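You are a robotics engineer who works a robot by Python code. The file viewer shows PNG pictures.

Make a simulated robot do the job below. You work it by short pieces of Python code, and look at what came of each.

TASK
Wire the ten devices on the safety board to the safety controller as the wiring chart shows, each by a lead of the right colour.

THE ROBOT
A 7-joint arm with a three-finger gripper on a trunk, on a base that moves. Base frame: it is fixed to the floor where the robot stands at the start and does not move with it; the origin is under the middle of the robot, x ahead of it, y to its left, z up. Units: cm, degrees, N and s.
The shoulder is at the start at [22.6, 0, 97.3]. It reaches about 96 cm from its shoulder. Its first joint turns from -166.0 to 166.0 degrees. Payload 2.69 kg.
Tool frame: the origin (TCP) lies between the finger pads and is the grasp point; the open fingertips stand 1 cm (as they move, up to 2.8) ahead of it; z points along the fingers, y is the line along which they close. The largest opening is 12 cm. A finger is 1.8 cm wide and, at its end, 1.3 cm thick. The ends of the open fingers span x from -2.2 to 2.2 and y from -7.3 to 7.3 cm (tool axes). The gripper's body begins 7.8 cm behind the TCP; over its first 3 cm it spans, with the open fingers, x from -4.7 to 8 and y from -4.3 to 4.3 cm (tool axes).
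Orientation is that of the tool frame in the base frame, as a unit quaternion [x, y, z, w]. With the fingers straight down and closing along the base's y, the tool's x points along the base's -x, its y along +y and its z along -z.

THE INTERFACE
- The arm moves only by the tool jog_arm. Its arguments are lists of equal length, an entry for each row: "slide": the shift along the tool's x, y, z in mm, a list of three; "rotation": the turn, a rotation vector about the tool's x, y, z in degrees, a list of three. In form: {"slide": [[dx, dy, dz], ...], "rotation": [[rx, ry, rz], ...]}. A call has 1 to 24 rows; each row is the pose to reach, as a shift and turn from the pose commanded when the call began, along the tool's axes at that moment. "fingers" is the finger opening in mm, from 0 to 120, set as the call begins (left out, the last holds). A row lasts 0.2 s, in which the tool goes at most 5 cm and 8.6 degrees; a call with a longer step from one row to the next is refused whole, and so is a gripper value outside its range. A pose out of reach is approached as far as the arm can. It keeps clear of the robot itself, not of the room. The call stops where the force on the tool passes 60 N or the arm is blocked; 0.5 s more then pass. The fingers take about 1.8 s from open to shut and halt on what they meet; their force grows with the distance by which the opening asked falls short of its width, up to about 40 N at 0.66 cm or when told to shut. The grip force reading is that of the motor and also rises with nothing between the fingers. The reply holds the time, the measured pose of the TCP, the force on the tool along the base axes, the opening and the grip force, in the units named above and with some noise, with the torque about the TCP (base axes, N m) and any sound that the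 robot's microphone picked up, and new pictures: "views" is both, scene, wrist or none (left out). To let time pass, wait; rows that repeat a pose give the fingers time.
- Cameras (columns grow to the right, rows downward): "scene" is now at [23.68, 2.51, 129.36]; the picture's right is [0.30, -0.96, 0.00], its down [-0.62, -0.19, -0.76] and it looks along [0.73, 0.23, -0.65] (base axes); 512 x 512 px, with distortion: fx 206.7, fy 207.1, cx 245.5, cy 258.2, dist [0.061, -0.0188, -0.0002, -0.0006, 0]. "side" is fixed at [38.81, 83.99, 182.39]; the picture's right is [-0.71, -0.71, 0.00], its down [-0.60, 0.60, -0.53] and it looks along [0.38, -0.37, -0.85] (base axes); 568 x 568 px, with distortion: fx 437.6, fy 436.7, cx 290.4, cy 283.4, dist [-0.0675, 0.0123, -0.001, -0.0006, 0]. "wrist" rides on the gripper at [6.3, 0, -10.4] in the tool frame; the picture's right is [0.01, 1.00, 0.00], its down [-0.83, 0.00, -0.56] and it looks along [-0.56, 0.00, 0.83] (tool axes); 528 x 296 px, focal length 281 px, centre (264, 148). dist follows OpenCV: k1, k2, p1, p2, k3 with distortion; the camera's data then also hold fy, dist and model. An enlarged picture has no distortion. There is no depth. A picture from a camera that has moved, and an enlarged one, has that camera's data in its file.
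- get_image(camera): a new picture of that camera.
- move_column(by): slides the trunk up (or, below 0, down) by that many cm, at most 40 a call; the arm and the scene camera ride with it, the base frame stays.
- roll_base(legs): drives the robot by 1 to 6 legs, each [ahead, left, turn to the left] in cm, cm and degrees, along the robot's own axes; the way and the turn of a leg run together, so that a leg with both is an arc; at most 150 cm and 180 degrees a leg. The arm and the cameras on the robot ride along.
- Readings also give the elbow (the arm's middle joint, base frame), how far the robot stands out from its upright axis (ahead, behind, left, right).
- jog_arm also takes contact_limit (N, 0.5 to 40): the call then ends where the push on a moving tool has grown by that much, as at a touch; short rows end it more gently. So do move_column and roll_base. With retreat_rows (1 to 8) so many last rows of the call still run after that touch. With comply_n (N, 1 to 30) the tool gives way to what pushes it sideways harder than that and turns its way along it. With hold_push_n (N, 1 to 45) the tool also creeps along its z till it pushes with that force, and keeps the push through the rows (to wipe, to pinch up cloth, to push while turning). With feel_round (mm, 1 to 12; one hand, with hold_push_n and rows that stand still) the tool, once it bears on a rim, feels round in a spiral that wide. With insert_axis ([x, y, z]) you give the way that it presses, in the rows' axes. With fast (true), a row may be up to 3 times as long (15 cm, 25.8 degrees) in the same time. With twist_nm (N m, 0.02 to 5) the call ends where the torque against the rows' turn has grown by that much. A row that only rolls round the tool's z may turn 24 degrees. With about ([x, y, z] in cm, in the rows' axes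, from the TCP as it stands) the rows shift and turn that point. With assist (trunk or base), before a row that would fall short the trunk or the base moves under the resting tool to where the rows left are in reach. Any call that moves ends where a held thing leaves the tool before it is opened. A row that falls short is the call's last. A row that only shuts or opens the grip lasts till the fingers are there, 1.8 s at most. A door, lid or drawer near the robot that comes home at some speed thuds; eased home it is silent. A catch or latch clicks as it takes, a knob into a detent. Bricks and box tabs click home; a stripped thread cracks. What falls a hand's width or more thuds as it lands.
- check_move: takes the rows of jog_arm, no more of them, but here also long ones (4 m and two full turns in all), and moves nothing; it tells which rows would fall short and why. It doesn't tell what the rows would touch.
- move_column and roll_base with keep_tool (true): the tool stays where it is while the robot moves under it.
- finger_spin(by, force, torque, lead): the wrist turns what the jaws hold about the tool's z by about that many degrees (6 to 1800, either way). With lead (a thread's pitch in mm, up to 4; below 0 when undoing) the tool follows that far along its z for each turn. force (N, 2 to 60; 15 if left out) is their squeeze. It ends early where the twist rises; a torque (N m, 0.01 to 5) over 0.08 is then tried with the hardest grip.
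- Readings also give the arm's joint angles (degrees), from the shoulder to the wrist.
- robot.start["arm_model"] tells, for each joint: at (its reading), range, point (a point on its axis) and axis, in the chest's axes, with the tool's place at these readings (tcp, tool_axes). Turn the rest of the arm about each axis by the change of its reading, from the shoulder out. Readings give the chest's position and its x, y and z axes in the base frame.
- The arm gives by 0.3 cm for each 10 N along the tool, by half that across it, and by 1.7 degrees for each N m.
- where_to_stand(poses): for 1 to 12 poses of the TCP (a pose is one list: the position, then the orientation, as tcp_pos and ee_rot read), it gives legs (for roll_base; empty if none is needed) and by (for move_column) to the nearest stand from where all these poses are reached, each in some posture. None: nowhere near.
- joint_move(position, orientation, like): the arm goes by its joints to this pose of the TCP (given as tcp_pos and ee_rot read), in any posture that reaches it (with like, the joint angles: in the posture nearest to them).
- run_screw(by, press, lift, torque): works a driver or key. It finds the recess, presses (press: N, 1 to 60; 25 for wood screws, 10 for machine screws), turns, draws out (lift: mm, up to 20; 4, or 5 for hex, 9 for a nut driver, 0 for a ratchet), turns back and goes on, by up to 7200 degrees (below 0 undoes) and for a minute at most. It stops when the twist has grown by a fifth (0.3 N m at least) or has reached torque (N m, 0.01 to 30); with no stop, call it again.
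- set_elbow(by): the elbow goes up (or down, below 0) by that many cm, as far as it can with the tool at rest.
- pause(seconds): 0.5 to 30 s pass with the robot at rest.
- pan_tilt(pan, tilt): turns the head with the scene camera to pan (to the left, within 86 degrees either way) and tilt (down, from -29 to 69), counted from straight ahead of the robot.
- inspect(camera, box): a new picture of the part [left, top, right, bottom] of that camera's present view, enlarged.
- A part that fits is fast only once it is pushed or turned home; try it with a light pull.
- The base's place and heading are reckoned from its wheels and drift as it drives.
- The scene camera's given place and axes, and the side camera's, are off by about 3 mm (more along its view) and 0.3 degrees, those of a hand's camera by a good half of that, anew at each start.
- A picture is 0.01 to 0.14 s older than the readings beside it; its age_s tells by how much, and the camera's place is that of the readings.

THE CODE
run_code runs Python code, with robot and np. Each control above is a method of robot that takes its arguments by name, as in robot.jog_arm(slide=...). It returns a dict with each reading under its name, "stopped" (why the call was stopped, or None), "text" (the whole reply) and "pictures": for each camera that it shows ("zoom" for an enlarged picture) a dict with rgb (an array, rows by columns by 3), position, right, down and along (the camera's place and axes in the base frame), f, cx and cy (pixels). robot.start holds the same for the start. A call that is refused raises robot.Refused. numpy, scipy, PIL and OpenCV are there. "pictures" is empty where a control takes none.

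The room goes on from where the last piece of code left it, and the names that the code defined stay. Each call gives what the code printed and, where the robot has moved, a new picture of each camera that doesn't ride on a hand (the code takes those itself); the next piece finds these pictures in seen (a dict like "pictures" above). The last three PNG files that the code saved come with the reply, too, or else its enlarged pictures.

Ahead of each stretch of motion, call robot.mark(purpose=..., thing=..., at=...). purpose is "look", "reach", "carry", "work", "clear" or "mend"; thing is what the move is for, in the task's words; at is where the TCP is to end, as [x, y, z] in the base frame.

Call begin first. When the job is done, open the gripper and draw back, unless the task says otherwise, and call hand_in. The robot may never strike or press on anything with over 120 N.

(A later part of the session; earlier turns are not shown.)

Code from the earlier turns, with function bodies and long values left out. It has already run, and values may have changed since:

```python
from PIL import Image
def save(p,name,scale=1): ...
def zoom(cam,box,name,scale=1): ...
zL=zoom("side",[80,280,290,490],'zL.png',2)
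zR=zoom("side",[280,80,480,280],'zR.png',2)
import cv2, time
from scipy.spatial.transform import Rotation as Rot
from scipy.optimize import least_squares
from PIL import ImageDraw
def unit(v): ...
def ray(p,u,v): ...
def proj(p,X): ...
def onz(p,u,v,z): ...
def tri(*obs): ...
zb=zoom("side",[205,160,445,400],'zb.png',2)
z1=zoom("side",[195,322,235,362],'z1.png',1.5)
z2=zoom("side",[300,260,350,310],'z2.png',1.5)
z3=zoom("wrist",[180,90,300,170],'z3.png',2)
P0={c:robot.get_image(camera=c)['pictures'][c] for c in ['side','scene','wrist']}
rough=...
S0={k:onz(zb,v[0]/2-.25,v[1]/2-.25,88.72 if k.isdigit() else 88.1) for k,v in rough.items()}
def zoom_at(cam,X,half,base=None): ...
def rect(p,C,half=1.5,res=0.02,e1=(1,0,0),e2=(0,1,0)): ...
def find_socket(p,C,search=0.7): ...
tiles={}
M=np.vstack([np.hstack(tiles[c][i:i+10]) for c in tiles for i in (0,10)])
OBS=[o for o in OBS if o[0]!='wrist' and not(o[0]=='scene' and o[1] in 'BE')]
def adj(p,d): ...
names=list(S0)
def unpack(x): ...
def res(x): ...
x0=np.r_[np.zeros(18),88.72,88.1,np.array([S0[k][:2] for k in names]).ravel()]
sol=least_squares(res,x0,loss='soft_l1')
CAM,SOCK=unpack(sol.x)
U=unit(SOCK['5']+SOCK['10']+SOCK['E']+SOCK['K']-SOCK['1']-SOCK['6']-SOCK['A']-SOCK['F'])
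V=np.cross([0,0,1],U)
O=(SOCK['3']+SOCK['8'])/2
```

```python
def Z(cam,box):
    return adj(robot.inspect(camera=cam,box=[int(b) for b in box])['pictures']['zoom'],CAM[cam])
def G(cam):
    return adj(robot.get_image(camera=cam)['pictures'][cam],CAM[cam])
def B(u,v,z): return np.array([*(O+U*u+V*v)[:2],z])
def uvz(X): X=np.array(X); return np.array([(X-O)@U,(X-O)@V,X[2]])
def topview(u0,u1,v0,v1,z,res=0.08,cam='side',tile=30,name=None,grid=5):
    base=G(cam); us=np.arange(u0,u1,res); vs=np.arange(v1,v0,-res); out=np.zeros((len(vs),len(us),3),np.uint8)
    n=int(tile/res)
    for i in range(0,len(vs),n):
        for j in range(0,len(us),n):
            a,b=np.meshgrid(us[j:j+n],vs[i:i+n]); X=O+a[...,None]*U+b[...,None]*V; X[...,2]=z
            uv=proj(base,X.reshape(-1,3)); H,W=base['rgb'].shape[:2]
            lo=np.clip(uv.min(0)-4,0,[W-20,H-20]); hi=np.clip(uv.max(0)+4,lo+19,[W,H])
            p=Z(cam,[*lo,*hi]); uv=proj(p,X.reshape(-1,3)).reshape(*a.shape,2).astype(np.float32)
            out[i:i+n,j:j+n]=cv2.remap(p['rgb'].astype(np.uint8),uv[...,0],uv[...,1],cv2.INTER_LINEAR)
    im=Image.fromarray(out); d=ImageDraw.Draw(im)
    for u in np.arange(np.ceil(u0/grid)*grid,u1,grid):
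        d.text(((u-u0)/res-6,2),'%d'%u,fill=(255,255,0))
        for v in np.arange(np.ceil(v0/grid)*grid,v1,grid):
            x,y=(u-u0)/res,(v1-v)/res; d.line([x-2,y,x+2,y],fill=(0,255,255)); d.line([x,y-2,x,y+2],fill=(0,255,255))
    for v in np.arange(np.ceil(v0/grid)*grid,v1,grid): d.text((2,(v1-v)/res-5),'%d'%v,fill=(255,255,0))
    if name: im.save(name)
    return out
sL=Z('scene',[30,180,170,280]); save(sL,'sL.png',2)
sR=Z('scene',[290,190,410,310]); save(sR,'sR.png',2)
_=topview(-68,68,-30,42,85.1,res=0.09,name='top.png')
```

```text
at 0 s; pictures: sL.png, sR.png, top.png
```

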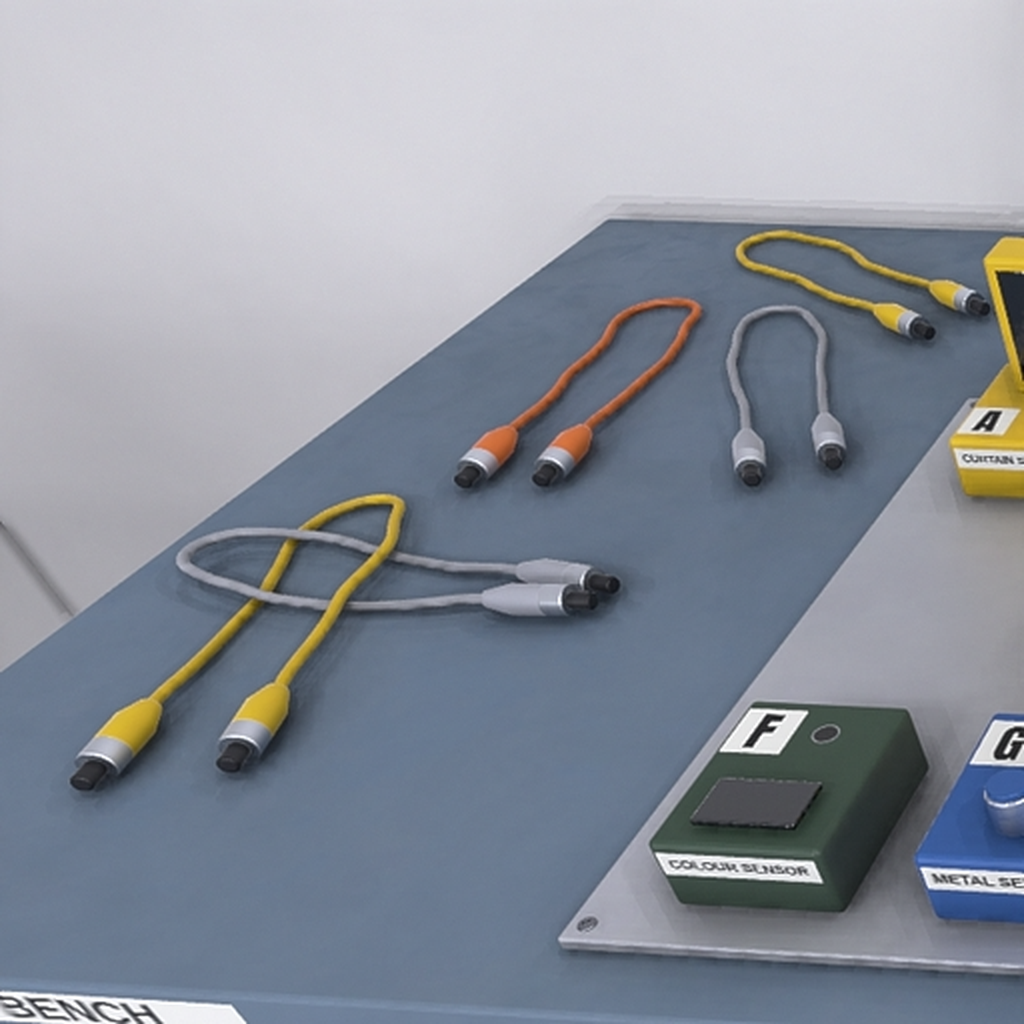

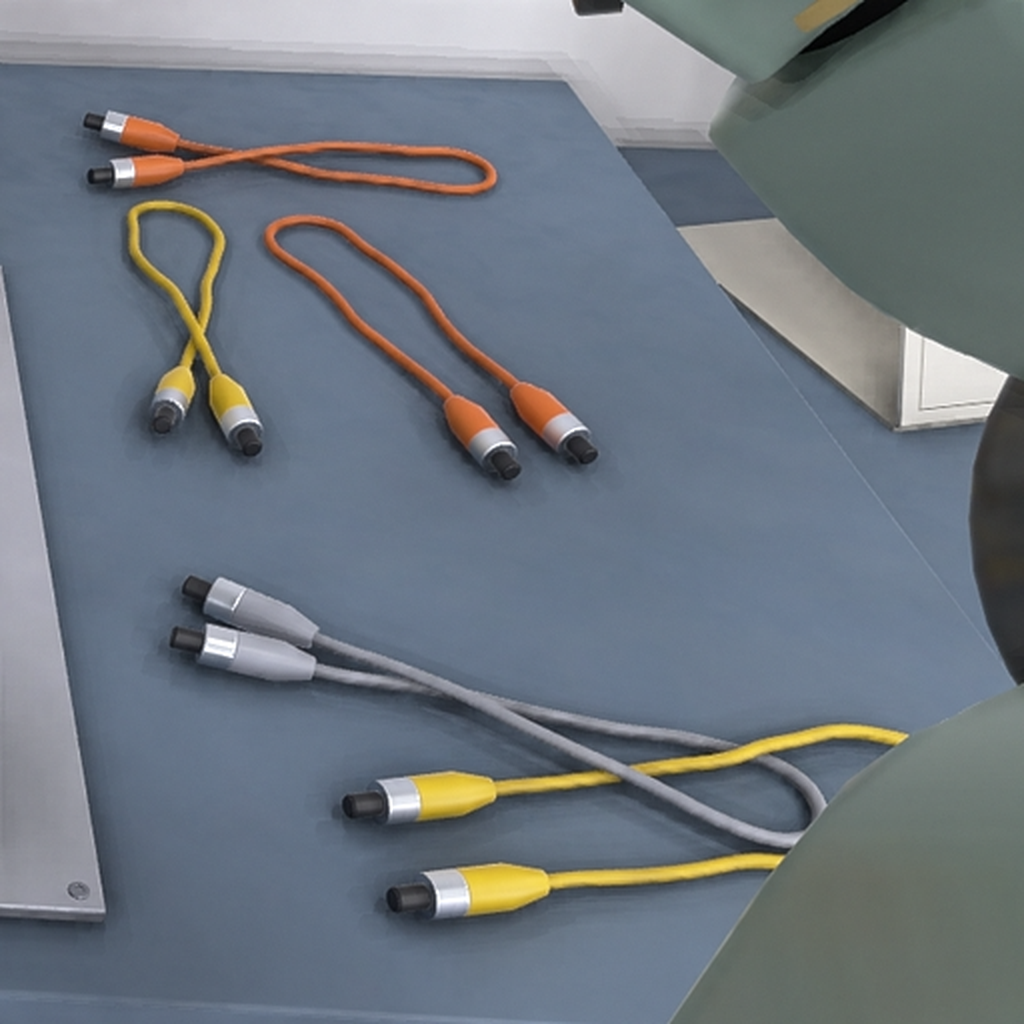

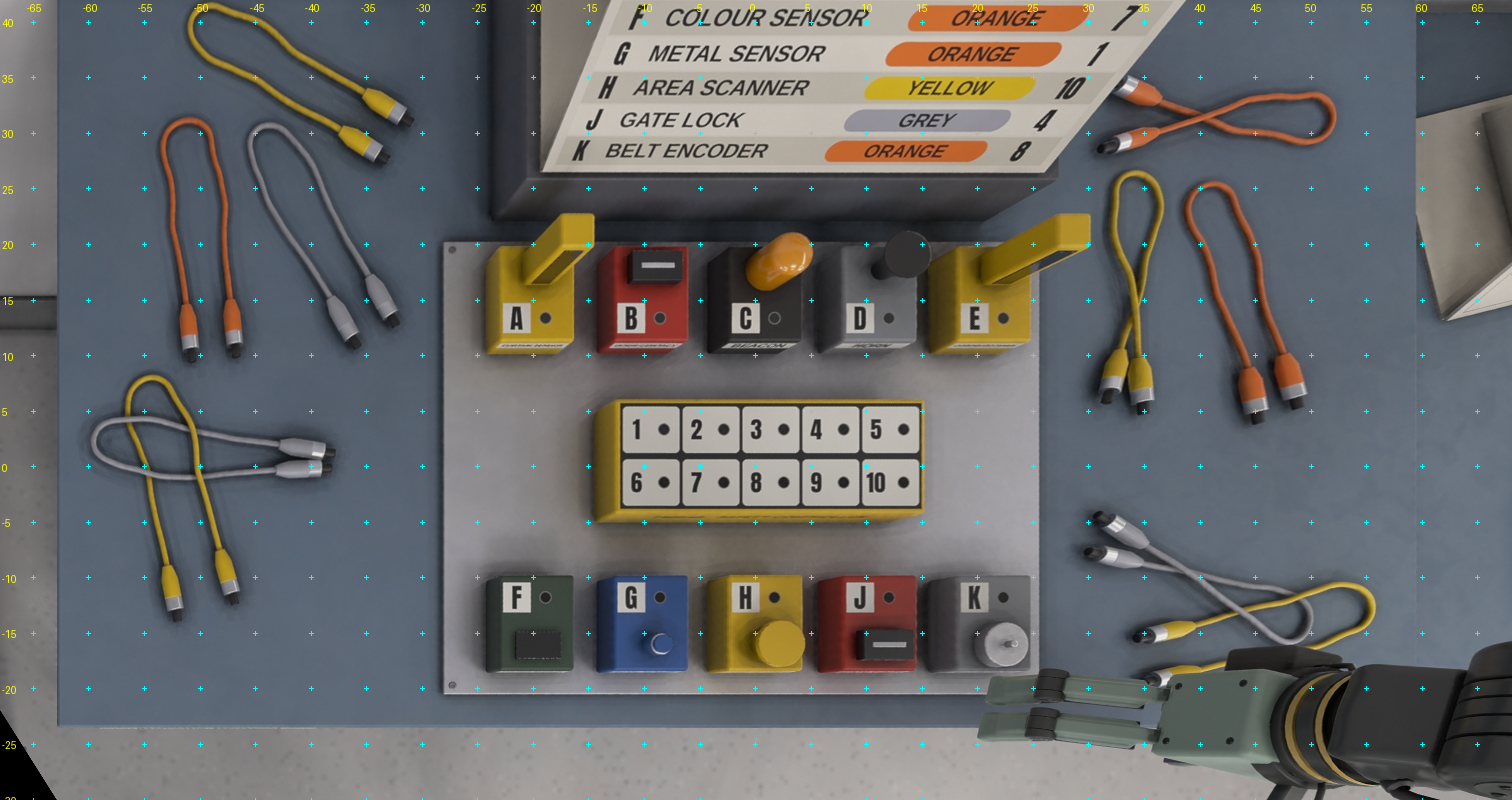

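```python
n1=Z('side',[355,215,440,315]); save(n1,'n1.png',2)
n2=Z('scene',[185,240,295,300]); save(n2,'n2.png',2)
n3=Z('side',[425,195,485,265]); save(n3,'n3.png',2)
```

```text
at 0 s; pictures: n1.png, n2.png, n3.png
```

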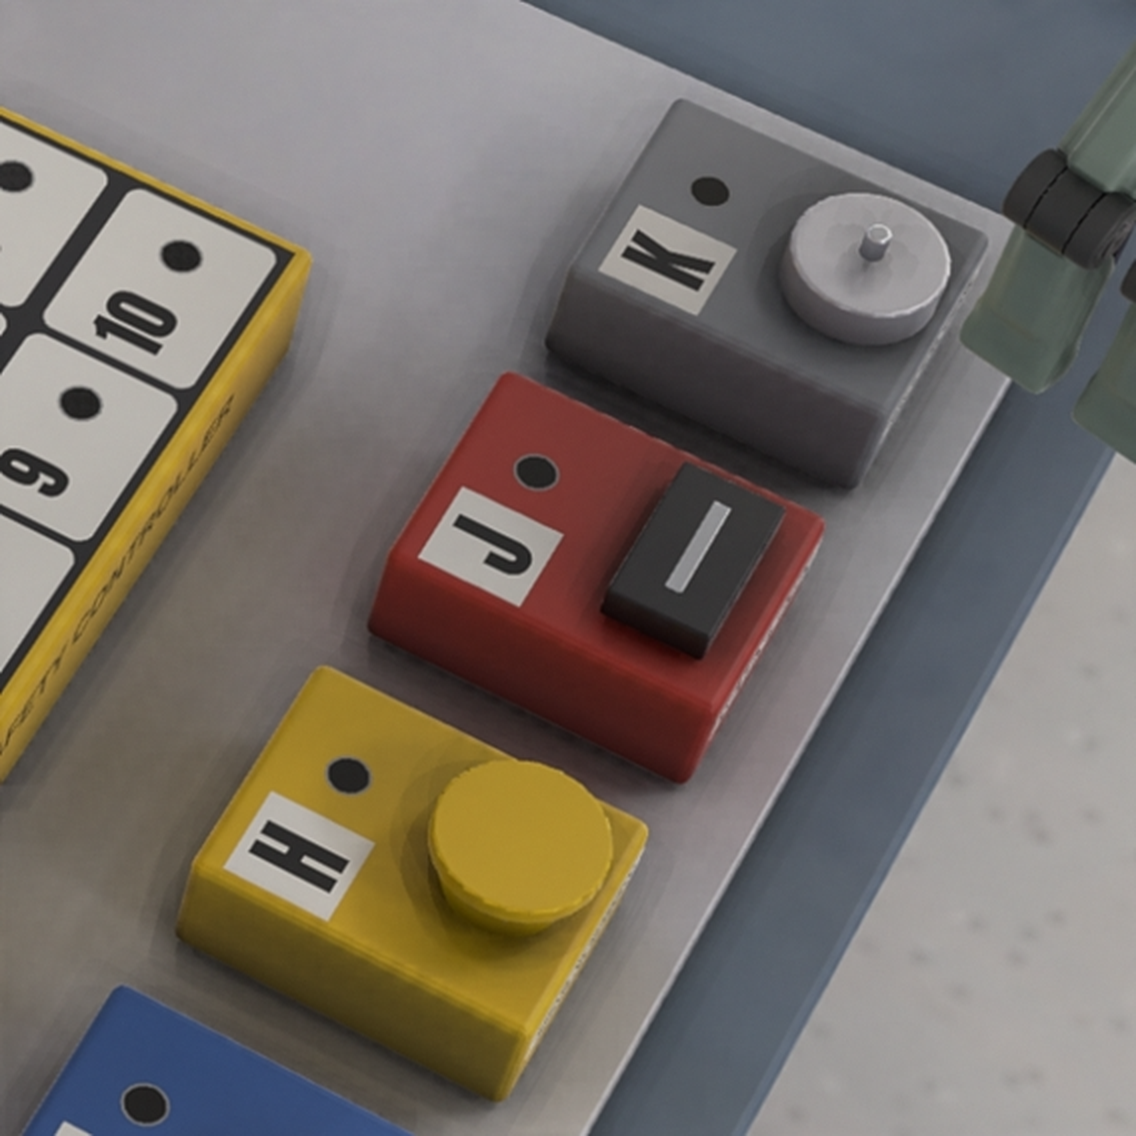

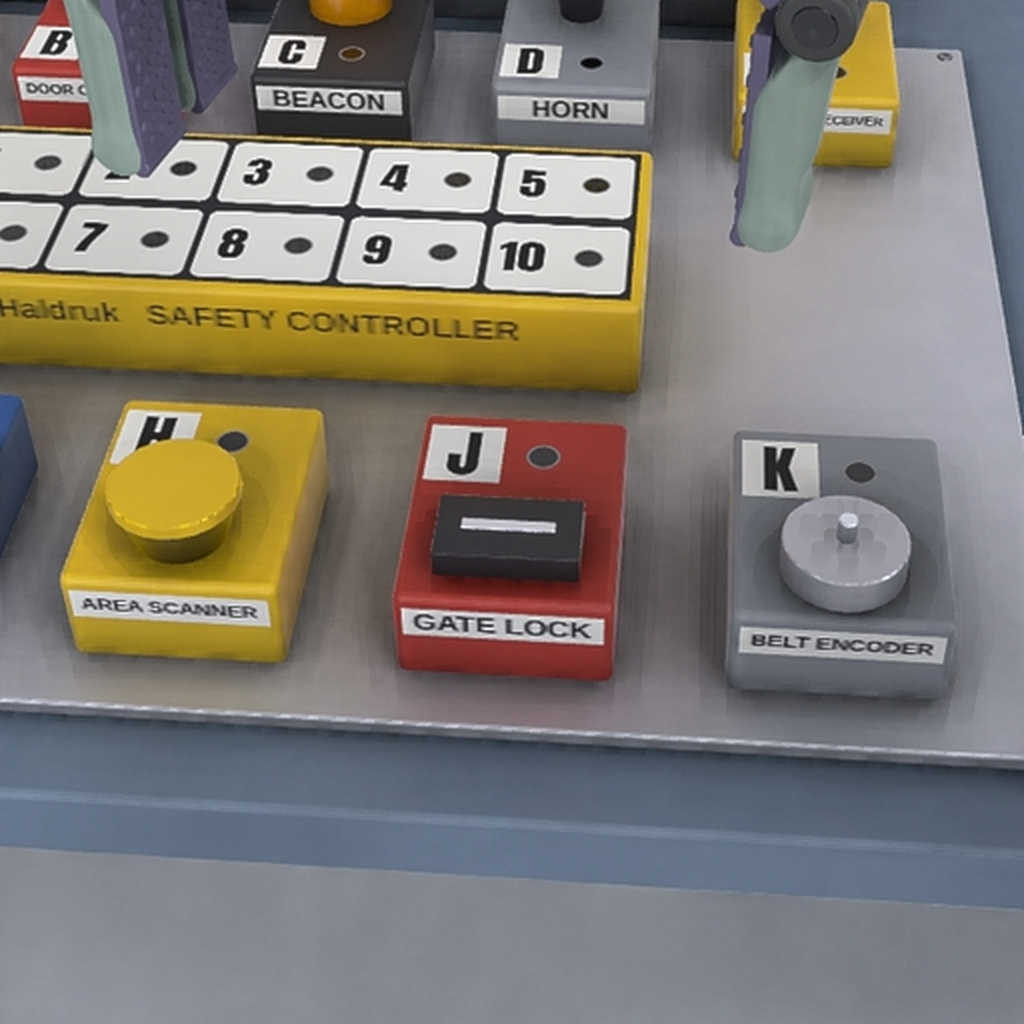

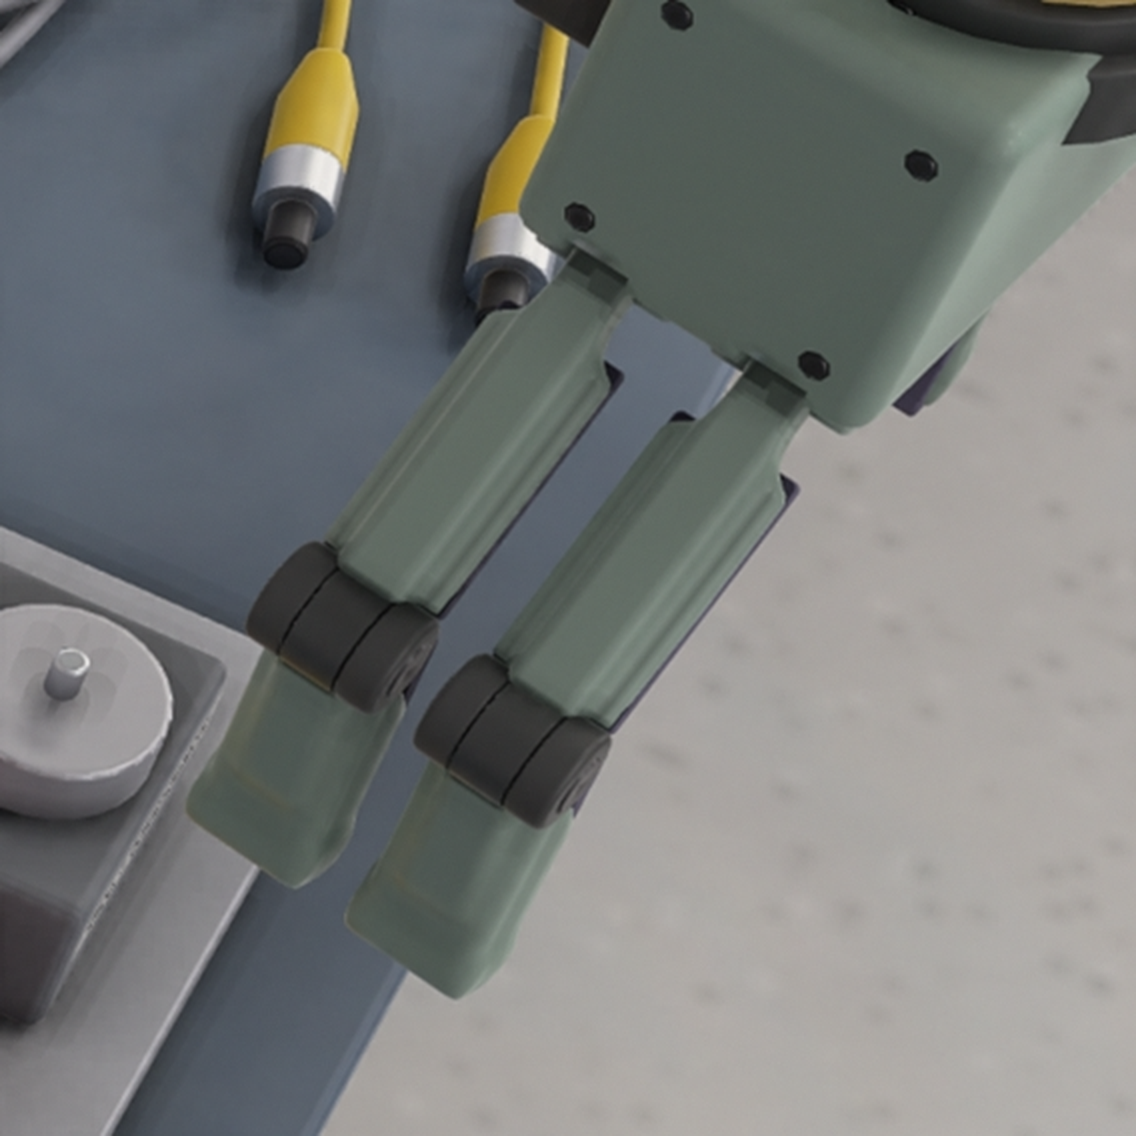

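```python
def T2(pa,a,pb,b,sa=2,sb=2):
    X,e=tri((pa,(a[0]+.5)/sa-.5,(a[1]+.5)/sa-.5),(pb,(b[0]+.5)/sb-.5,(b[1]+.5)/sb-.5)); return X,e
for nm,a,b in [('Hdisc',(521,836),(174,485)),('Kpin',(878,235),(848,519)),('Jtop',(698,546),(508,525)),('Jcorner',(684,463),(585,500))]:
    X,e=T2(n1,a,n2,b); print(nm,uvz(X),e)
zLa=adj(zL,CAM['side']); zRa=adj(zR,CAM['side'])
for nm,a,b in [('y1 tip',(1043,1015),(86,778)),('y2 tip',(1081,879),(230,760)),('o1',(600,670),(465,478)),('o2',(652,588),(543,477)),('g1',(789,381),(753,476)),('g2',(800,302),(832,459))]:
    X,e=T2(zLa,a,sL,b); print(nm,uvz(X),e)
for nm,a,b in [('o1',(634,487),(511,469)),('o2',(639,442),(587,454)),('y',(541,590),(250,445)),('yy',(883,740),(349,804))]:
    X,e=T2(zRa,a,sR,b); print(nm,uvz(X),e)
zba=adj(zb,CAM['side'])
X,e=T2(zba,(697,1080),sL,(587,924)); print('screw',uvz(X),e)
# plug dims
z1a=adj(z1,CAM['side'])
f=lambda u,v: onz(z1a,u/1.5,v/1.5,85.2)
d=np.linalg.norm(f(450,320)-z1a['position']); dd=(f(450,320)-z1a['position'])@z1a['along']
print('dist',d,dd,'dia',np.linalg.norm(f(480,258)-f(475,387)))
for nm,(u,v) in dict(tip=(672,330),sh=(578,326),ring=(484,322),cyl=(340,315),rear=(238,310)).items(): print(nm,np.linalg.norm(f(u,v)-f(578,326)))
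ang=lambda a,b: np.arccos(ray(z1a,a[0]/1.5,a[1]/1.5)[1]@ray(z1a,b[0]/1.5,b[1]/1.5)[1])*d
print('body',ang((480,258),(475,387)),'tip',ang((630,294),(627,364)),'cable',ang((100,285),(100,327)),'rear',ang((240,275),(237,346)))
```

```text
Hdisc [ -1.08 -16.35  90.16] [0.01, 0.01]
Kpin [ 18.82 -16.35  90.14] [0.02, 0.02]
Jtop [  8.87 -16.37  89.23] [0.01, 0.01]
Jcorner [ 11.04 -15.07  89.11] [0.06, 0.06]
y1 tip [-51.94 -13.72  85.09] [0.1, 0.1]
y2 tip [-46.85 -12.22  85.09] [0.08, 0.08]
o1 [-50.67   9.74  85.04] [0.03, 0.03]
o2 [-46.68  10.11  85.04] [0.04, 0.04]
g1 [-35.75  10.88  85.11] [0.06, 0.06]
g2 [-32.34  12.78  85.17] [0.03, 0.03]
o1 [45.45  4.16 84.95] [0.02, 0.02]
o2 [48.98  5.5  84.96] [0.01, 0.01]
y [34.99  4.98 85.07] [0.03, 0.03]
yy [ 34.48 -15.42  85.18] [0.14, 0.14]
screw [-27.25 -19.61  84.81] [0.01, 0.01]
dist 108.99326627769102 106.65520654883247 dia 1.6387978746833916
tip 1.0935962659711806
sh 0.0
ring 1.0941609556090257
cyl 2.773027663565939
rear 3.9632299059962035
body 1.4838447755851618 tip 0.8071841550743123 cable 0.4798587302184922 rear 0.8133166201568939
at 0 s; pictures: none, as the robot has not moved
```

```python
st=robot.start
Tp=np.array(st['tcp_pos']); TR=Rot.from_quat(st['ee_rot']).as_matrix()
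g1=Z('side',[420,110,560,270]); g2=Z('scene',[170,40,310,250])
def rectgrid(p,C,e1,e2,half,res,name=None):
    im,g=rect(p,C,half,res,e1,e2); im=Image.fromarray(im); d=ImageDraw.Draw(im); n=len(g)//2
    for a in range(-int(half),int(half)+1):
        for b in range(-int(half),int(half)+1):
            x,y=n+a/res,n+b/res; d.ellipse([x-1,y-1,x+1,y+1],fill=(255,0,0) if (a%5==0 and b%5==0) else (0,255,255)) if (a%5==0 or b%5==0) else None
    if name: im.save(name)
    return im
a=rectgrid(g1,Tp+TR@[0,4.3,-15],TR[:,0],TR[:,2],18,0.045)
b=rectgrid(g1,Tp+TR@[0,0,-15],TR[:,0],TR[:,2],18,0.045)
Image.fromarray(np.hstack([a,b])).save('h1.png')
a=rectgrid(g2,Tp+TR@[1.3,0,-10],TR[:,1],TR[:,2],13,0.03,'h2.png')
fl=Z('side',[400,330,568,560]); save(fl,'fl.png',1.5)
sd=G('side')
for px in [(463,462),(503,409),(520,508),(555,455)]: print(onz(sd,*px,1.0))
```

```text
[11.83 14.36  1.  ]
[ 11.66 -15.62   1.  ]
[-13.84  13.17   1.  ]
[-14.07 -14.15   1.  ]
at 0 s; pictures: h1.png, h2.png, fl.png
```

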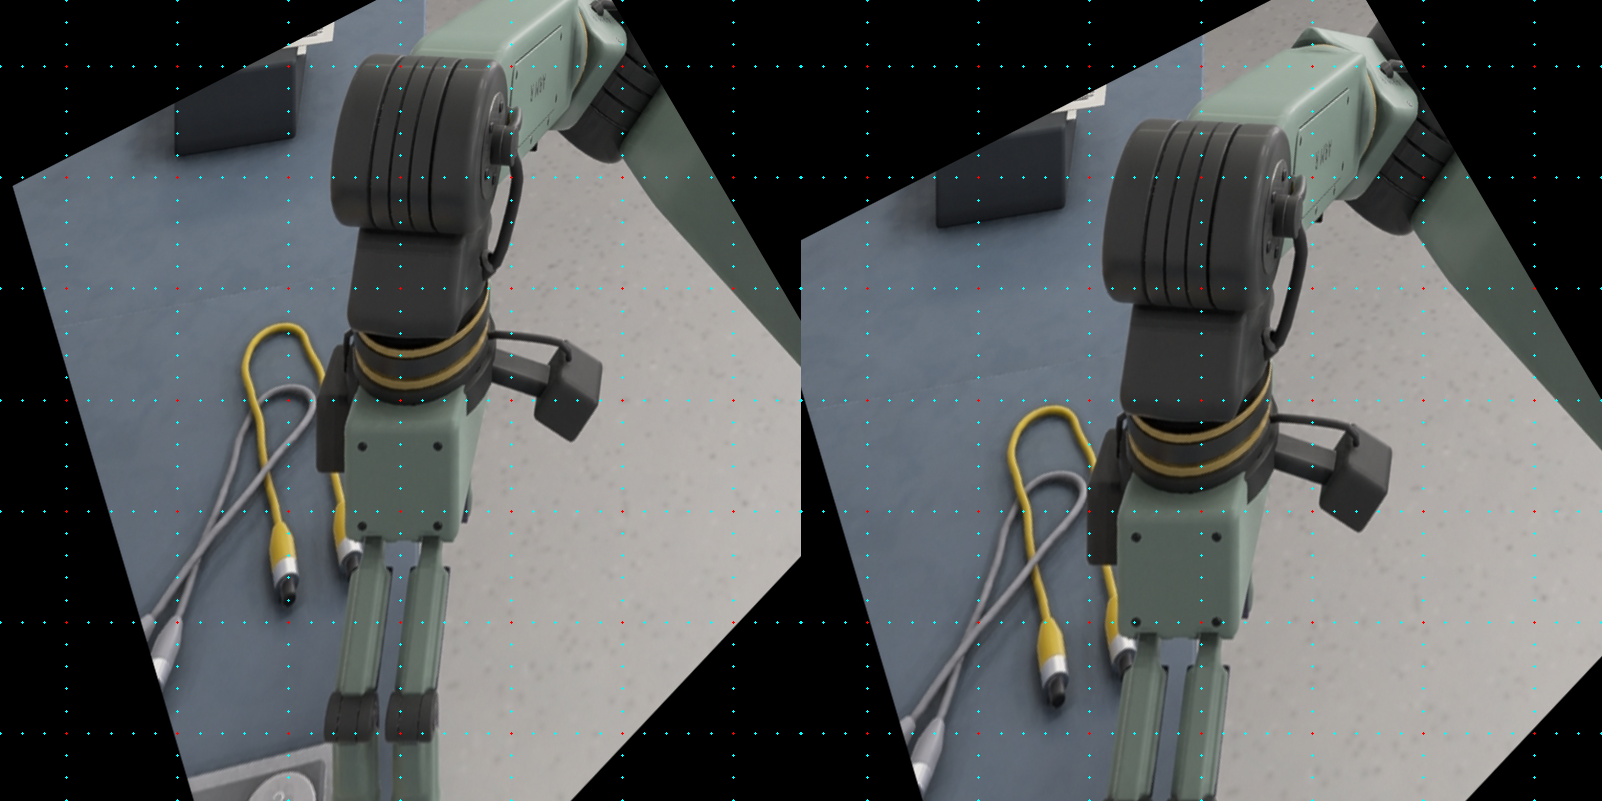

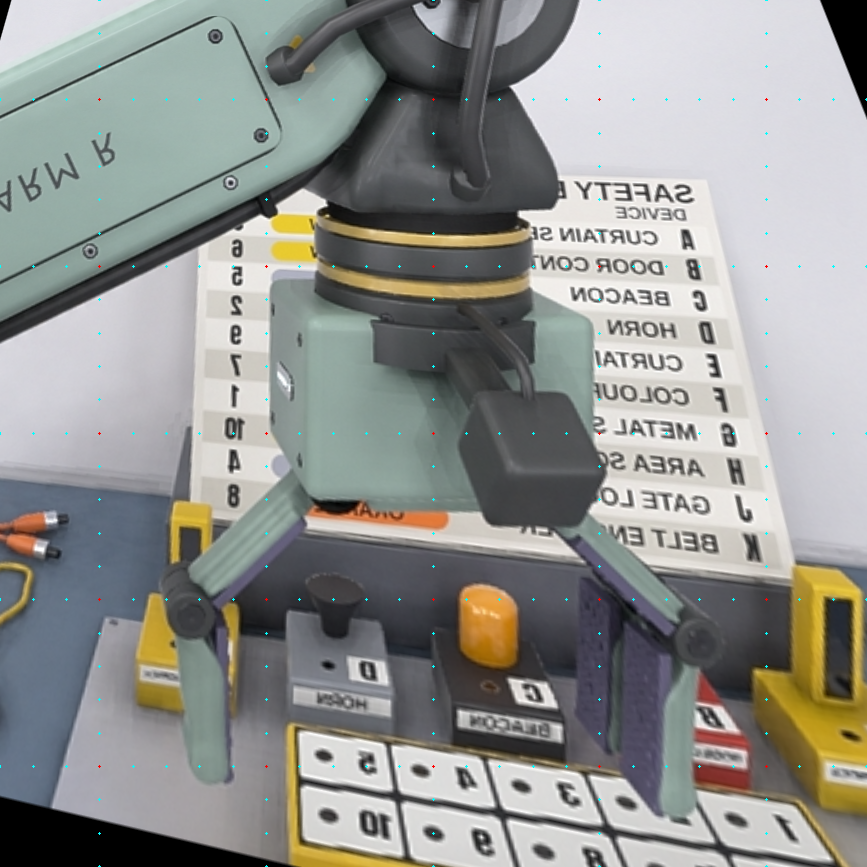

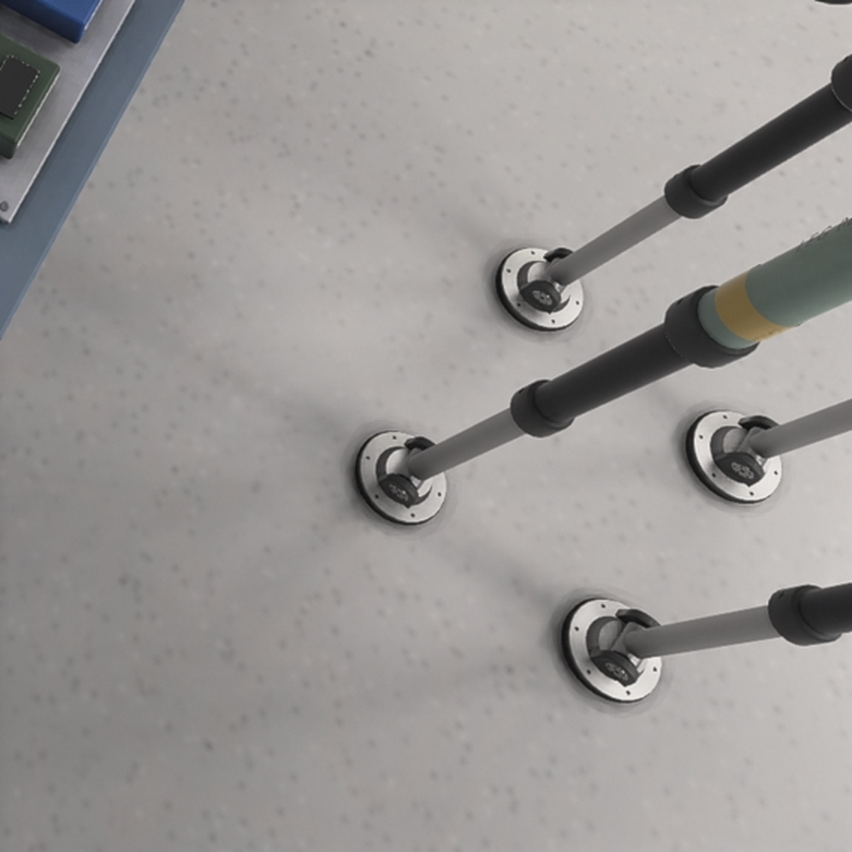

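```python
AM=robot.start['arm_model']; Q0=np.array(AM['at']); QR=np.array(AM['range']); PT=np.array(AM['point'],float); AX=np.array([unit(a) for a in AM['axis']])
TCP0=np.array(AM['tcp'],float); TA0=np.array(AM['tool_axes'],float).T
u_,_,v_=np.linalg.svd(TA0); TA0=u_@v_
def rotm(a,t):
    c,s=np.cos(t),np.sin(t); K=np.array([[0,-a[2],a[1]],[a[2],0,-a[0]],[-a[1],a[0],0]]); return np.eye(3)+s*K+(1-c)*K@K
def fk(q,full=False):
    R=np.eye(3); t=np.zeros(3); P=[];A=[]
    for i in range(7):
        P.append(R@PT[i]+t); A.append(R@AX[i])
        Ri=rotm(AX[i],np.radians(q[i]-Q0[i])); t=t+R@(PT[i]-Ri@PT[i]); R=R@Ri
    if full: return R@TCP0+t,R@TA0,np.array(P),np.array(A)
    return R@TCP0+t,R@TA0
p,R,P,A=fk(np.zeros(7),True); print(p,R,P,A,sep='\n')
ZT=84.3
def R_pick(a,th,roll=0):
    a=unit([a[0],a[1],0]); dn=np.array([0,0,-1.]); t=np.radians(th)
    z=dn*np.cos(t)+a*np.sin(t); x=-(a*np.cos(t)-dn*np.sin(t)); R=np.c_[x,np.cross(z,x),z]
    if roll:
        R1=rotm(a,np.radians(roll))@R
        R=R1 if R1[2,1]*roll>0 else rotm(a,-np.radians(roll))@R
    return R
def R_ins(psi,th):
    h=V*np.cos(np.radians(psi))-U*np.sin(np.radians(psi)); t=np.radians(th); up=np.array([0,0,1.])
    z=h*np.cos(t)-up*np.sin(t); x=up*np.cos(t)+h*np.sin(t); return np.c_[x,np.cross(z,x),z]
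def pose(p,R): return [*map(float,p),*map(float,Rot.from_matrix(R).as_quat())]
r=robot.check_move(slide=[[0,0,50],[0,0,100]],rotation=[[0,0,0],[0,-30,0]]); print(r)
aY1=U*0.82-V*0.57
ps=[pose(B(-33.8,32.8,87),R_pick(aY1,20)),pose(SOCK['A']+[0,0,3]-V*2,R_ins(0,20)),pose(SOCK['5']+[0,0,3]-V*2,R_ins(0,20)),pose(B(-47,13,87),R_pick(-V,20))]
r=robot.where_to_stand(poses=ps); print(r)
```

```text
[ 10.     0.   -95.54]
[[-1. -0.  0.]
 [-0.  1. -0.]
 [-0. -0. -1.]]
[[ 10.     0.    10.  ]
 [ 10.     0.     0.  ]
 [ 10.     0.   -10.81]
 [ 13.52   0.   -36.  ]
 [  9.99  -0.   -47.53]
 [  9.99  -0.01 -72.  ]
 [ 10.    -0.   -79.  ]]
[[ 0.  0. -1.]
 [ 0. -1.  0.]
 [-0. -0. -1.]
 [ 0. -1.  0.]
 [-0. -0. -1.]
 [-0. -1.  0.]
 [ 0. -0. -1.]]
{'stopped': None, 'text': 'every row is in reach', 'every row is in reach': '', 'pictures': {}}
{'stopped': None, 'text': 'legs: [[22.5, 52.5, 0.0], [0.0, 0.0, 30.0]]\nby: -10.0', 'legs': [[22.5, 52.5, 0.0], [0.0, 0.0, 30.0]], 'by': -10.0, 'pictures': {}}
at 0 s; pictures: scene, side
```

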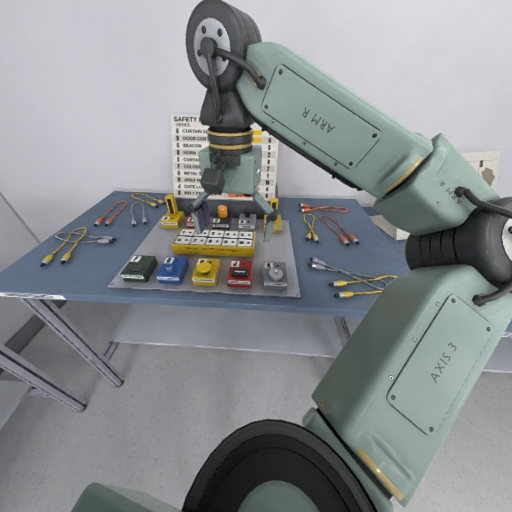

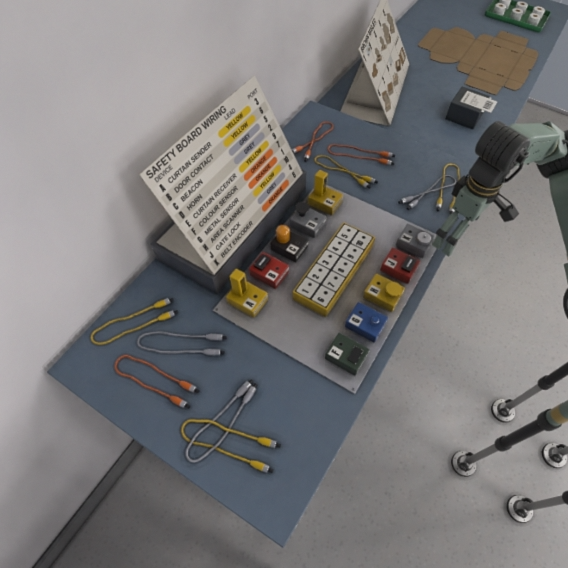

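```python
def chest_of(u,v,hd=12.9,z=103.3):
    Rz=rotm([0,0,1],np.radians(hd)); return B(u,v,z)+Rz@[12.71,0,0],Rz
def jac(q):
    p,R,P,A=fk(q,True); return p,R,np.vstack([np.cross(A,p-P).T/20,A.T]),P
def ik(pw,Rw,chest,q,it=60,null=None):
    c,Rc=chest; pt=Rc.T@(pw-c); Rt=Rc.T@Rw; q=np.array(q,float)
    for i in range(it):
        p,R,J,P=jac(q); e=np.r_[(pt-p)/20,Rot.from_matrix(Rt@R.T).as_rotvec()]
        n=np.linalg.norm(e)
        if n<1e-3: return q,True
        e=e*min(1,0.5/n); W=np.ones(7)
        for _ in range(3):
            Jw=J*W; dq=np.degrees(W*(Jw.T@np.linalg.solve(Jw@Jw.T+1e-3*np.eye(6),e)))
            bad=((q+dq>QR[:,1])&(q>QR[:,1]-1e-6))|((q+dq<QR[:,0])&(q<QR[:,0]+1e-6))
            if not bad.any(): break
            W[bad]=0
        q=np.clip(q+dq,QR[:,0],QR[:,1])
    return q,False
def elbow_of(q,chest):
    P=fk(q,True)[2]; return chest[0]+chest[1]@P[3]
def swivels(pw,Rw,chest,step=10):
    # analytic family: returns list of (swivel deg, q); 0 = elbow up, + = elbow to the right
    c,Rc=chest; pt=Rc.T@(pw-c); Rt=Rc.T@Rw; S=np.array([10.,0,0]); W=pt-Rt[:,2]*23.54; d=np.linalg.norm(W-S); L=36.17; out=[]
    if d>2*L: return out
    n=(W-S)/d; up=unit(np.array([0,0,1.])-n*n[2]); rt=np.cross(n,up); h=np.sqrt(L*L-d*d/4)
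    q4=2*np.degrees(np.arccos(d/2/L))+2*np.degrees(np.arctan2(3.52,36))*SG
    for sw in range(-150,151,step):
        e=up*np.cos(np.radians(sw))+rt*np.sin(np.radians(sw)); E=(S+W)/2+h*e
        ax=unit(np.cross(E-S,W-E)); ua=rotm(ax,SG*-np.arctan2(3.52,36))@unit(E-S)
        q2=np.degrees(np.arccos(-ua[2])); q1=-np.degrees(np.arctan2(ua[1],ua[0]))
        R12=rotm([0,0,-1],np.radians(q1))@rotm([0,-1,0],np.radians(q2)); a=R12.T@ax; q3=np.degrees(np.arctan2(-a[0],-a[1]))
        R4=R12@rotm([0,0,-1],np.radians(q3))@rotm([0,-1,0],np.radians(q4)); M=R4.T@Rt@np.diag([-1,1,-1.])
        a,b,g=Rot.from_matrix(M).as_euler('ZYZ',degrees=True)
        for (a_,b_,g_) in((a,b,g),(a+180,-b,g+180)):
            w=lambda t:(t+180)%360-180
            q=np.array([q1,q2,q3,q4,w(-a_),-b_,w(-g_)])
            if (q>=QR[:,0]).all() and (q<=QR[:,1]).all(): out.append((sw,q))
    return out
import warnings; warnings.filterwarnings('ignore')
ch0=(np.array(st['chest position']),np.eye(3))
for SG in(1,-1):
    o=swivels(Tp,TR,ch0); print(SG,[(s,np.round(np.linalg.norm(ch0[0]+fk(q)[0]-Tp),2)) for s,q in o][:6])
```

```text
1 [(-90, np.float64(0.02)), (-90, np.float64(0.01)), (-80, np.float64(0.02)), (-80, np.float64(0.01)), (80, np.float64(0.02)), (80, np.float64(0.02))]
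-1 []
at 0 s; pictures: none, as the robot has not moved
```

```python
SG=1
def report(name,p,R,chest):
    o=[(s,q) for s,q in swivels(p,R,chest) if s>=-10 and elbow_of(q,chest)[2]>96]
    pos=[(s,q) for s,q in o if q[5]>0]; neg=[(s,q) for s,q in o if q[5]<0]
    print(name,'| +',[s for s,q in pos],np.round(pos[len(pos)//2][1]).astype(int) if pos else '', '| -',[s for s,q in neg][:1],[s for s,q in neg][-1:],np.round(neg[len(neg)//2][1]).astype(int) if neg else '')
def pk(u,v,au,av,th=20):
    a=unit(U*au+V*av); R=R_pick(a,th); return B(u,v,ZT+0.75)-a*3.3-R[:,2]*1.9,R
def ins(k,psi,th=20):
    R=R_ins(psi,th); return SOCK[k]+[0,0,2.3]-R[:,2]*1.9,R
for stand in [(-36,-56)]:
    ch=chest_of(*stand); print(stand)
    for nm,a in dict(Y1a=(-33,27.5,.82,-.57),Y1b=(-31,31,.82,-.57),G1a=(-35.8,10.9,.5,-.86),O1=(-46.7,10,0,-1),G2=(-38,0,1,0),Y2=(-47,-12,.25,-1),drag=(-38,12,-1,0),drag2=(-30,0,-1,0)).items(): report(nm,*pk(*a),ch)
    for k,psi in [('A',0),('A',-45),('B',0),('C',0),('D',0),('2',0),('3',0),('5',0),('1',0),('1',-90),('6',0),('G',10),('F',0),('F',-60)]: report(k+' %d'%psi,*ins(k,psi),ch)
```

```text
(-36, -56)
Y1a | + [30, 40, 50, 60, 70, 80, 90] [  17  107 -116   50  -70  100  -28] | - [30] [90] [  17  107 -116   50  110 -100  152]
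Y1b | + [40, 50, 60, 70, 80, 90, 100, 110] [ 10  97 -99  28 -92 108 -40] | - [40] [110] [  10   97  -99   28   88 -108  140]
G1a | + [50, 60, 70, 80, 90] [  39  108 -100   92  -65   99   19] | - [50] [90] [  39  108 -100   92  115  -99 -161]
O1 | + [50, 60, 70, 80, 90, 100] [ 33 101 -93  88 -63  99  55] | - [50] [100] [  33  101  -93   88  117  -99 -125]
G2 | + [60, 70, 80, 90] [ 44 103 -86 130 -79 105  -3] | - [60] [60] [ 44 121 -94 130 109 -87 172]
Y2 | + [60, 70, 80, 90, 100] [ 44 103 -86 131 -59  91  72] | - [60] [100] [  44  103  -86  131  121  -91 -108]
drag | + [60, 70, 80, 90, 100, 110] [ 68  94 -84 111 -70  80 132] | - [60] [110] [ 68  94 -84 111 110 -80 -48]
drag2 | + [60, 70, 80, 90, 100] [ 93 103 -87 127 -61  74 121] | - [60] [100] [ 93 103 -87 127 119 -74 -59]
A 0 | + []  | - [] [] 
A -45 | + [60, 70, 80] [  66  106 -104  144 -150  109  123] | - [60] [80] [  66  106 -104  144   30 -109  -57]
B 0 | + [50, 60, 80, 90] [ 117   97 -100  136 -156   20   68] | - [50] [90] [ 114  106 -104  136    1  -18  -83]
C 0 | + [80, 90, 100] [ 119   87  -95  121 -100   17    5] | - [50] [80] [ 116  104 -105  121    1   -1  -85]
D 0 | + [40, 50, 60, 70, 80, 90, 100] [ 113  102 -106  102    0   13  -86] | - [40] [100] [ 115   95 -100  102  145  -16  124]
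2 0 | + [70, 80, 90, 100] [138  88 -96 137 -93  18  -3] | - [50] [70] [ 132  115 -108  137  -89  -10    4]
3 0 | + [50, 60, 70, 80, 90, 100] [135  97 -99 128 -51  11 -41] | - [50] [100] [135  97 -99 128 129 -11 139]
5 0 | + [50, 60, 70, 80, 90, 100] [129  96 -99 108 -24  23 -69] | - [50] [100] [129  96 -99 108 156 -23 111]
1 0 | + [60, 80, 90] [ 137   97 -100  145 -135   11   44] | - [60] [90] [ 137   97 -100  145   45  -11 -136]
1 -90 | + []  | - [] [] 
6 0 | + []  | - [] [] 
G 10 | + [50, 60, 70] [ 159  115 -109  142   15   31 -117] | - [50] [50] [ 155  124 -114  142 -148  -35   47]
F 0 | + []  | - [] [] 
F -60 | + []  | - [] []
at 0 s; pictures: none, as the robot has not moved
```

```python
sc=G('scene')
for px in [(120,385),(85,408),(105,362),(352,355)]: print(px,uvz(onz(sc,*px,0)))
lg=Z('scene',[0,270,200,470]); save(lg,'lg.png',1.5)
for stand in [(-44,-56,12.9),(-51,-55.5,-5)]:
    ch=chest_of(*stand); print(stand, uvz(ch[0]+ch[1]@[10,0,0]))
    for nm,a in dict(Y1a=(-33,27.5,.82,-.57),Y1b=(-31,31,.82,-.57),G1a=(-35.8,10.9,.5,-.86),O1=(-46.7,10,0,-1),G2=(-38,0,1,0),Y2=(-47,-12,.25,-1),drag=(-38,12,-1,0),drag2=(-30,0,-1,0)).items(): report(nm,*pk(*a),ch)
    for k,psi in [('A',0),('A',-20),('B',0),('C',0),('D',0),('2',0),('3',0),('5',0),('1',0),('6',0),('G',10),('F',0)]: report(k+' %d'%psi,*ins(k,psi),ch)
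```

```text
(120, 385) [-58.53 -18.42   0.  ]
(85, 408) [-70.45 -29.42   0.  ]
(105, 362) [-73.9   -7.16   0.  ]
(352, 355) [74.32  7.42  0.  ]
(-44, -56, 12.9) [-44.   -33.29 103.3 ]
Y1a | + [30, 40, 50, 60, 70, 80, 90] [  24  107 -116   52  -72   99  -34] | - [30] [90] [  24  107 -116   52  108  -99  146]
Y1b | + [40, 50, 60, 70, 80, 90, 100, 110] [ 17  97 -99  29 -93 106 -46] | - [40] [110] [  17   97  -99   29   87 -106  134]
G1a | + [50, 60, 70, 80, 90] [  48  108 -100   92  -68  100   11] | - [70] [90] [  49  101  -93   92  106 -106 -167]
O1 | + [50, 60, 70, 80, 90, 100] [ 43 101 -93  91 -64 101  48] | - [50] [100] [  43  101  -93   91  116 -101 -132]
G2 | + [60, 70, 80, 90] [ 58 103 -85 135 -82 104 -14] | - [60] [90] [  58  103  -85  135   98 -104  166]
Y2 | + [60, 70, 80, 90, 100] [ 59 103 -85 135 -60  94  62] | - [60] [100] [  59  103  -85  135  120  -94 -118]
drag | + [60, 70, 80, 90, 100, 110] [ 75  94 -85 106 -68  84 121] | - [60] [110] [ 75  94 -85 106 112 -84 -59]
drag2 | + [60, 70, 80, 90, 100, 110] [ 98  94 -83 119 -65  86 112] | - [60] [110] [ 98  94 -83 119 115 -86 -68]
A 0 | + [50, 60, 80, 90] [ 116   97 -100  138 -160   23   73] | - [50] [90] [ 113  106 -104  138    1  -21  -83]
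A -20 | + []  | - [60] [90] [ 105   97 -101  146   11  -58  -88]
B 0 | + [60, 80, 90, 100] [ 119   87  -95  124 -110   18   15] | - [50] [90] [ 116  105 -105  124    1   -5  -85]
C 0 | + [50, 60, 70, 80, 90, 100] [ 116   95 -100  106  -42   13  -49] | - [50] [100] [ 116   95 -100  106  138  -13  131]
D 0 | + [30, 40, 50, 60, 70, 80, 90, 100] [ 108  100 -108   85    0   26  -86] | - [30] [100] [ 106  107 -116   85 -159  -27   79]
2 0 | + [50, 60, 70, 80, 90, 100] [134  96 -99 123 -40  14 -53] | - [50] [100] [134  96 -99 123 140 -14 127]
3 0 | + [50, 60, 70, 80, 90, 100] [131  96 -99 113 -28  20 -65] | - [50] [100] [131  96 -99 113 152 -20 115]
5 0 | + [40, 50, 60, 70, 80, 90, 100] [ 121  101 -107   90    1   32  -90] | - [40] [100] [ 122   95 -100   90  163  -33  103]
1 0 | + [50, 60, 70, 80, 90, 100] [136  97 -99 132 -66  10 -26] | - [50] [100] [136  97 -99 132 114 -10 154]
6 0 | + [50, 60, 70, 80, 90, 100] [144  97 -99 134 -43  13 -51] | - [50] [100] [144  97 -99 134 137 -13 129]
G 10 | + [50, 60, 70, 80, 90] [ 154  105 -105  128   -3   37  -98] | - [50] [90] [ 156   96 -100  128  161  -39   96]
F 0 | + []  | - [] [] 
(-51, -55.5, -5) [-44.02 -33.89 103.3 ]
Y1a | + [30, 40, 50, 60, 70, 80, 90] [   5  106 -116   49  -72   99  -35] | - [30] [90] [   5  106 -116   49  108  -99  145]
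Y1b | + [40, 50, 60, 70, 80, 90, 100, 110, 120, 130, 140] [  -4   94  -89   22 -104  108  -50] | - [40] [140] [  -4   94  -89   22   76 -108  130]
G1a | + [50, 60, 70, 80, 90] [  29  108 -100   91  -68  100   10] | - [70] [90] [  30  101  -93   91  106 -107 -167]
O1 | + [50, 60, 70, 80, 90, 100] [ 24 101 -93  89 -64 101  48] | - [50] [100] [  24  101  -93   89  116 -101 -132]
G2 | + [60, 70, 80, 90] [ 40 103 -85 134 -83 104 -15] | - [60] [90] [  40  103  -85  134   97 -104  165]
Y2 | + [60, 70, 80, 90, 100] [ 41 103 -85 134 -60  94  61] | - [60] [100] [  41  103  -85  134  120  -94 -119]
drag | + [60, 70, 80, 90, 100, 110] [ 56  94 -85 105 -68  84 121] | - [60] [110] [ 56  94 -85 105 112 -84 -59]
drag2 | + [60, 70, 80, 90, 100, 110] [ 79  94 -84 118 -65  86 112] | - [60] [110] [ 79  94 -84 118 115 -86 -68]
A 0 | + [50, 60, 80, 90] [  96   97 -100  137 -160   23   73] | - [50] [90] [  94  106 -104  137    1  -22  -83]
A -20 | + []  | - [60] [90] [  86   97 -101  145   11  -58  -88]
B 0 | + [60, 80, 90, 100] [ 100   87  -95  123 -111   18   17] | - [50] [100] [  99   96 -100  123   59  -10 -147]
C 0 | + [40, 50, 60, 70, 80, 90, 100] [  95  103 -106  106    0   10  -85] | - [40] [100] [  97   95 -100  106  138  -13  132]
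D 0 | + [30, 40, 50, 60, 70, 80, 90, 100] [  89  100 -108   84    0   25  -86] | - [30] [100] [  87  106 -116   84 -159  -27   79]
2 0 | + [50, 60, 70, 80, 90, 100] [115  96 -99 122 -41  14 -51] | - [50] [100] [115  96 -99 122 139 -14 129]
3 0 | + [50, 60, 70, 80, 90, 100] [112  96 -99 113 -28  20 -64] | - [50] [100] [112  96 -99 113 152 -20 116]
5 0 | + [40, 50, 60, 70, 80, 90, 100] [ 102  101 -107   90    1   32  -89] | - [40] [100] [ 104   95 -100   90  162  -33  104]
1 0 | + [50, 60, 70, 80, 90, 100] [117  97 -99 132 -69   9 -23] | - [50] [100] [117  97 -99 132 111  -9 157]
6 0 | + [50, 60, 70, 80, 90, 100] [125  97 -99 134 -46  13 -48] | - [50] [100] [125  97 -99 134 134 -13 132]
G 10 | + [50, 60, 70, 80, 90] [ 136  105 -105  128   -3   36  -98] | - [50] [90] [ 138   96 -100  128  161  -38   97]
F 0 | + []  | - [] []
at 0 s; pictures: lg.png
```

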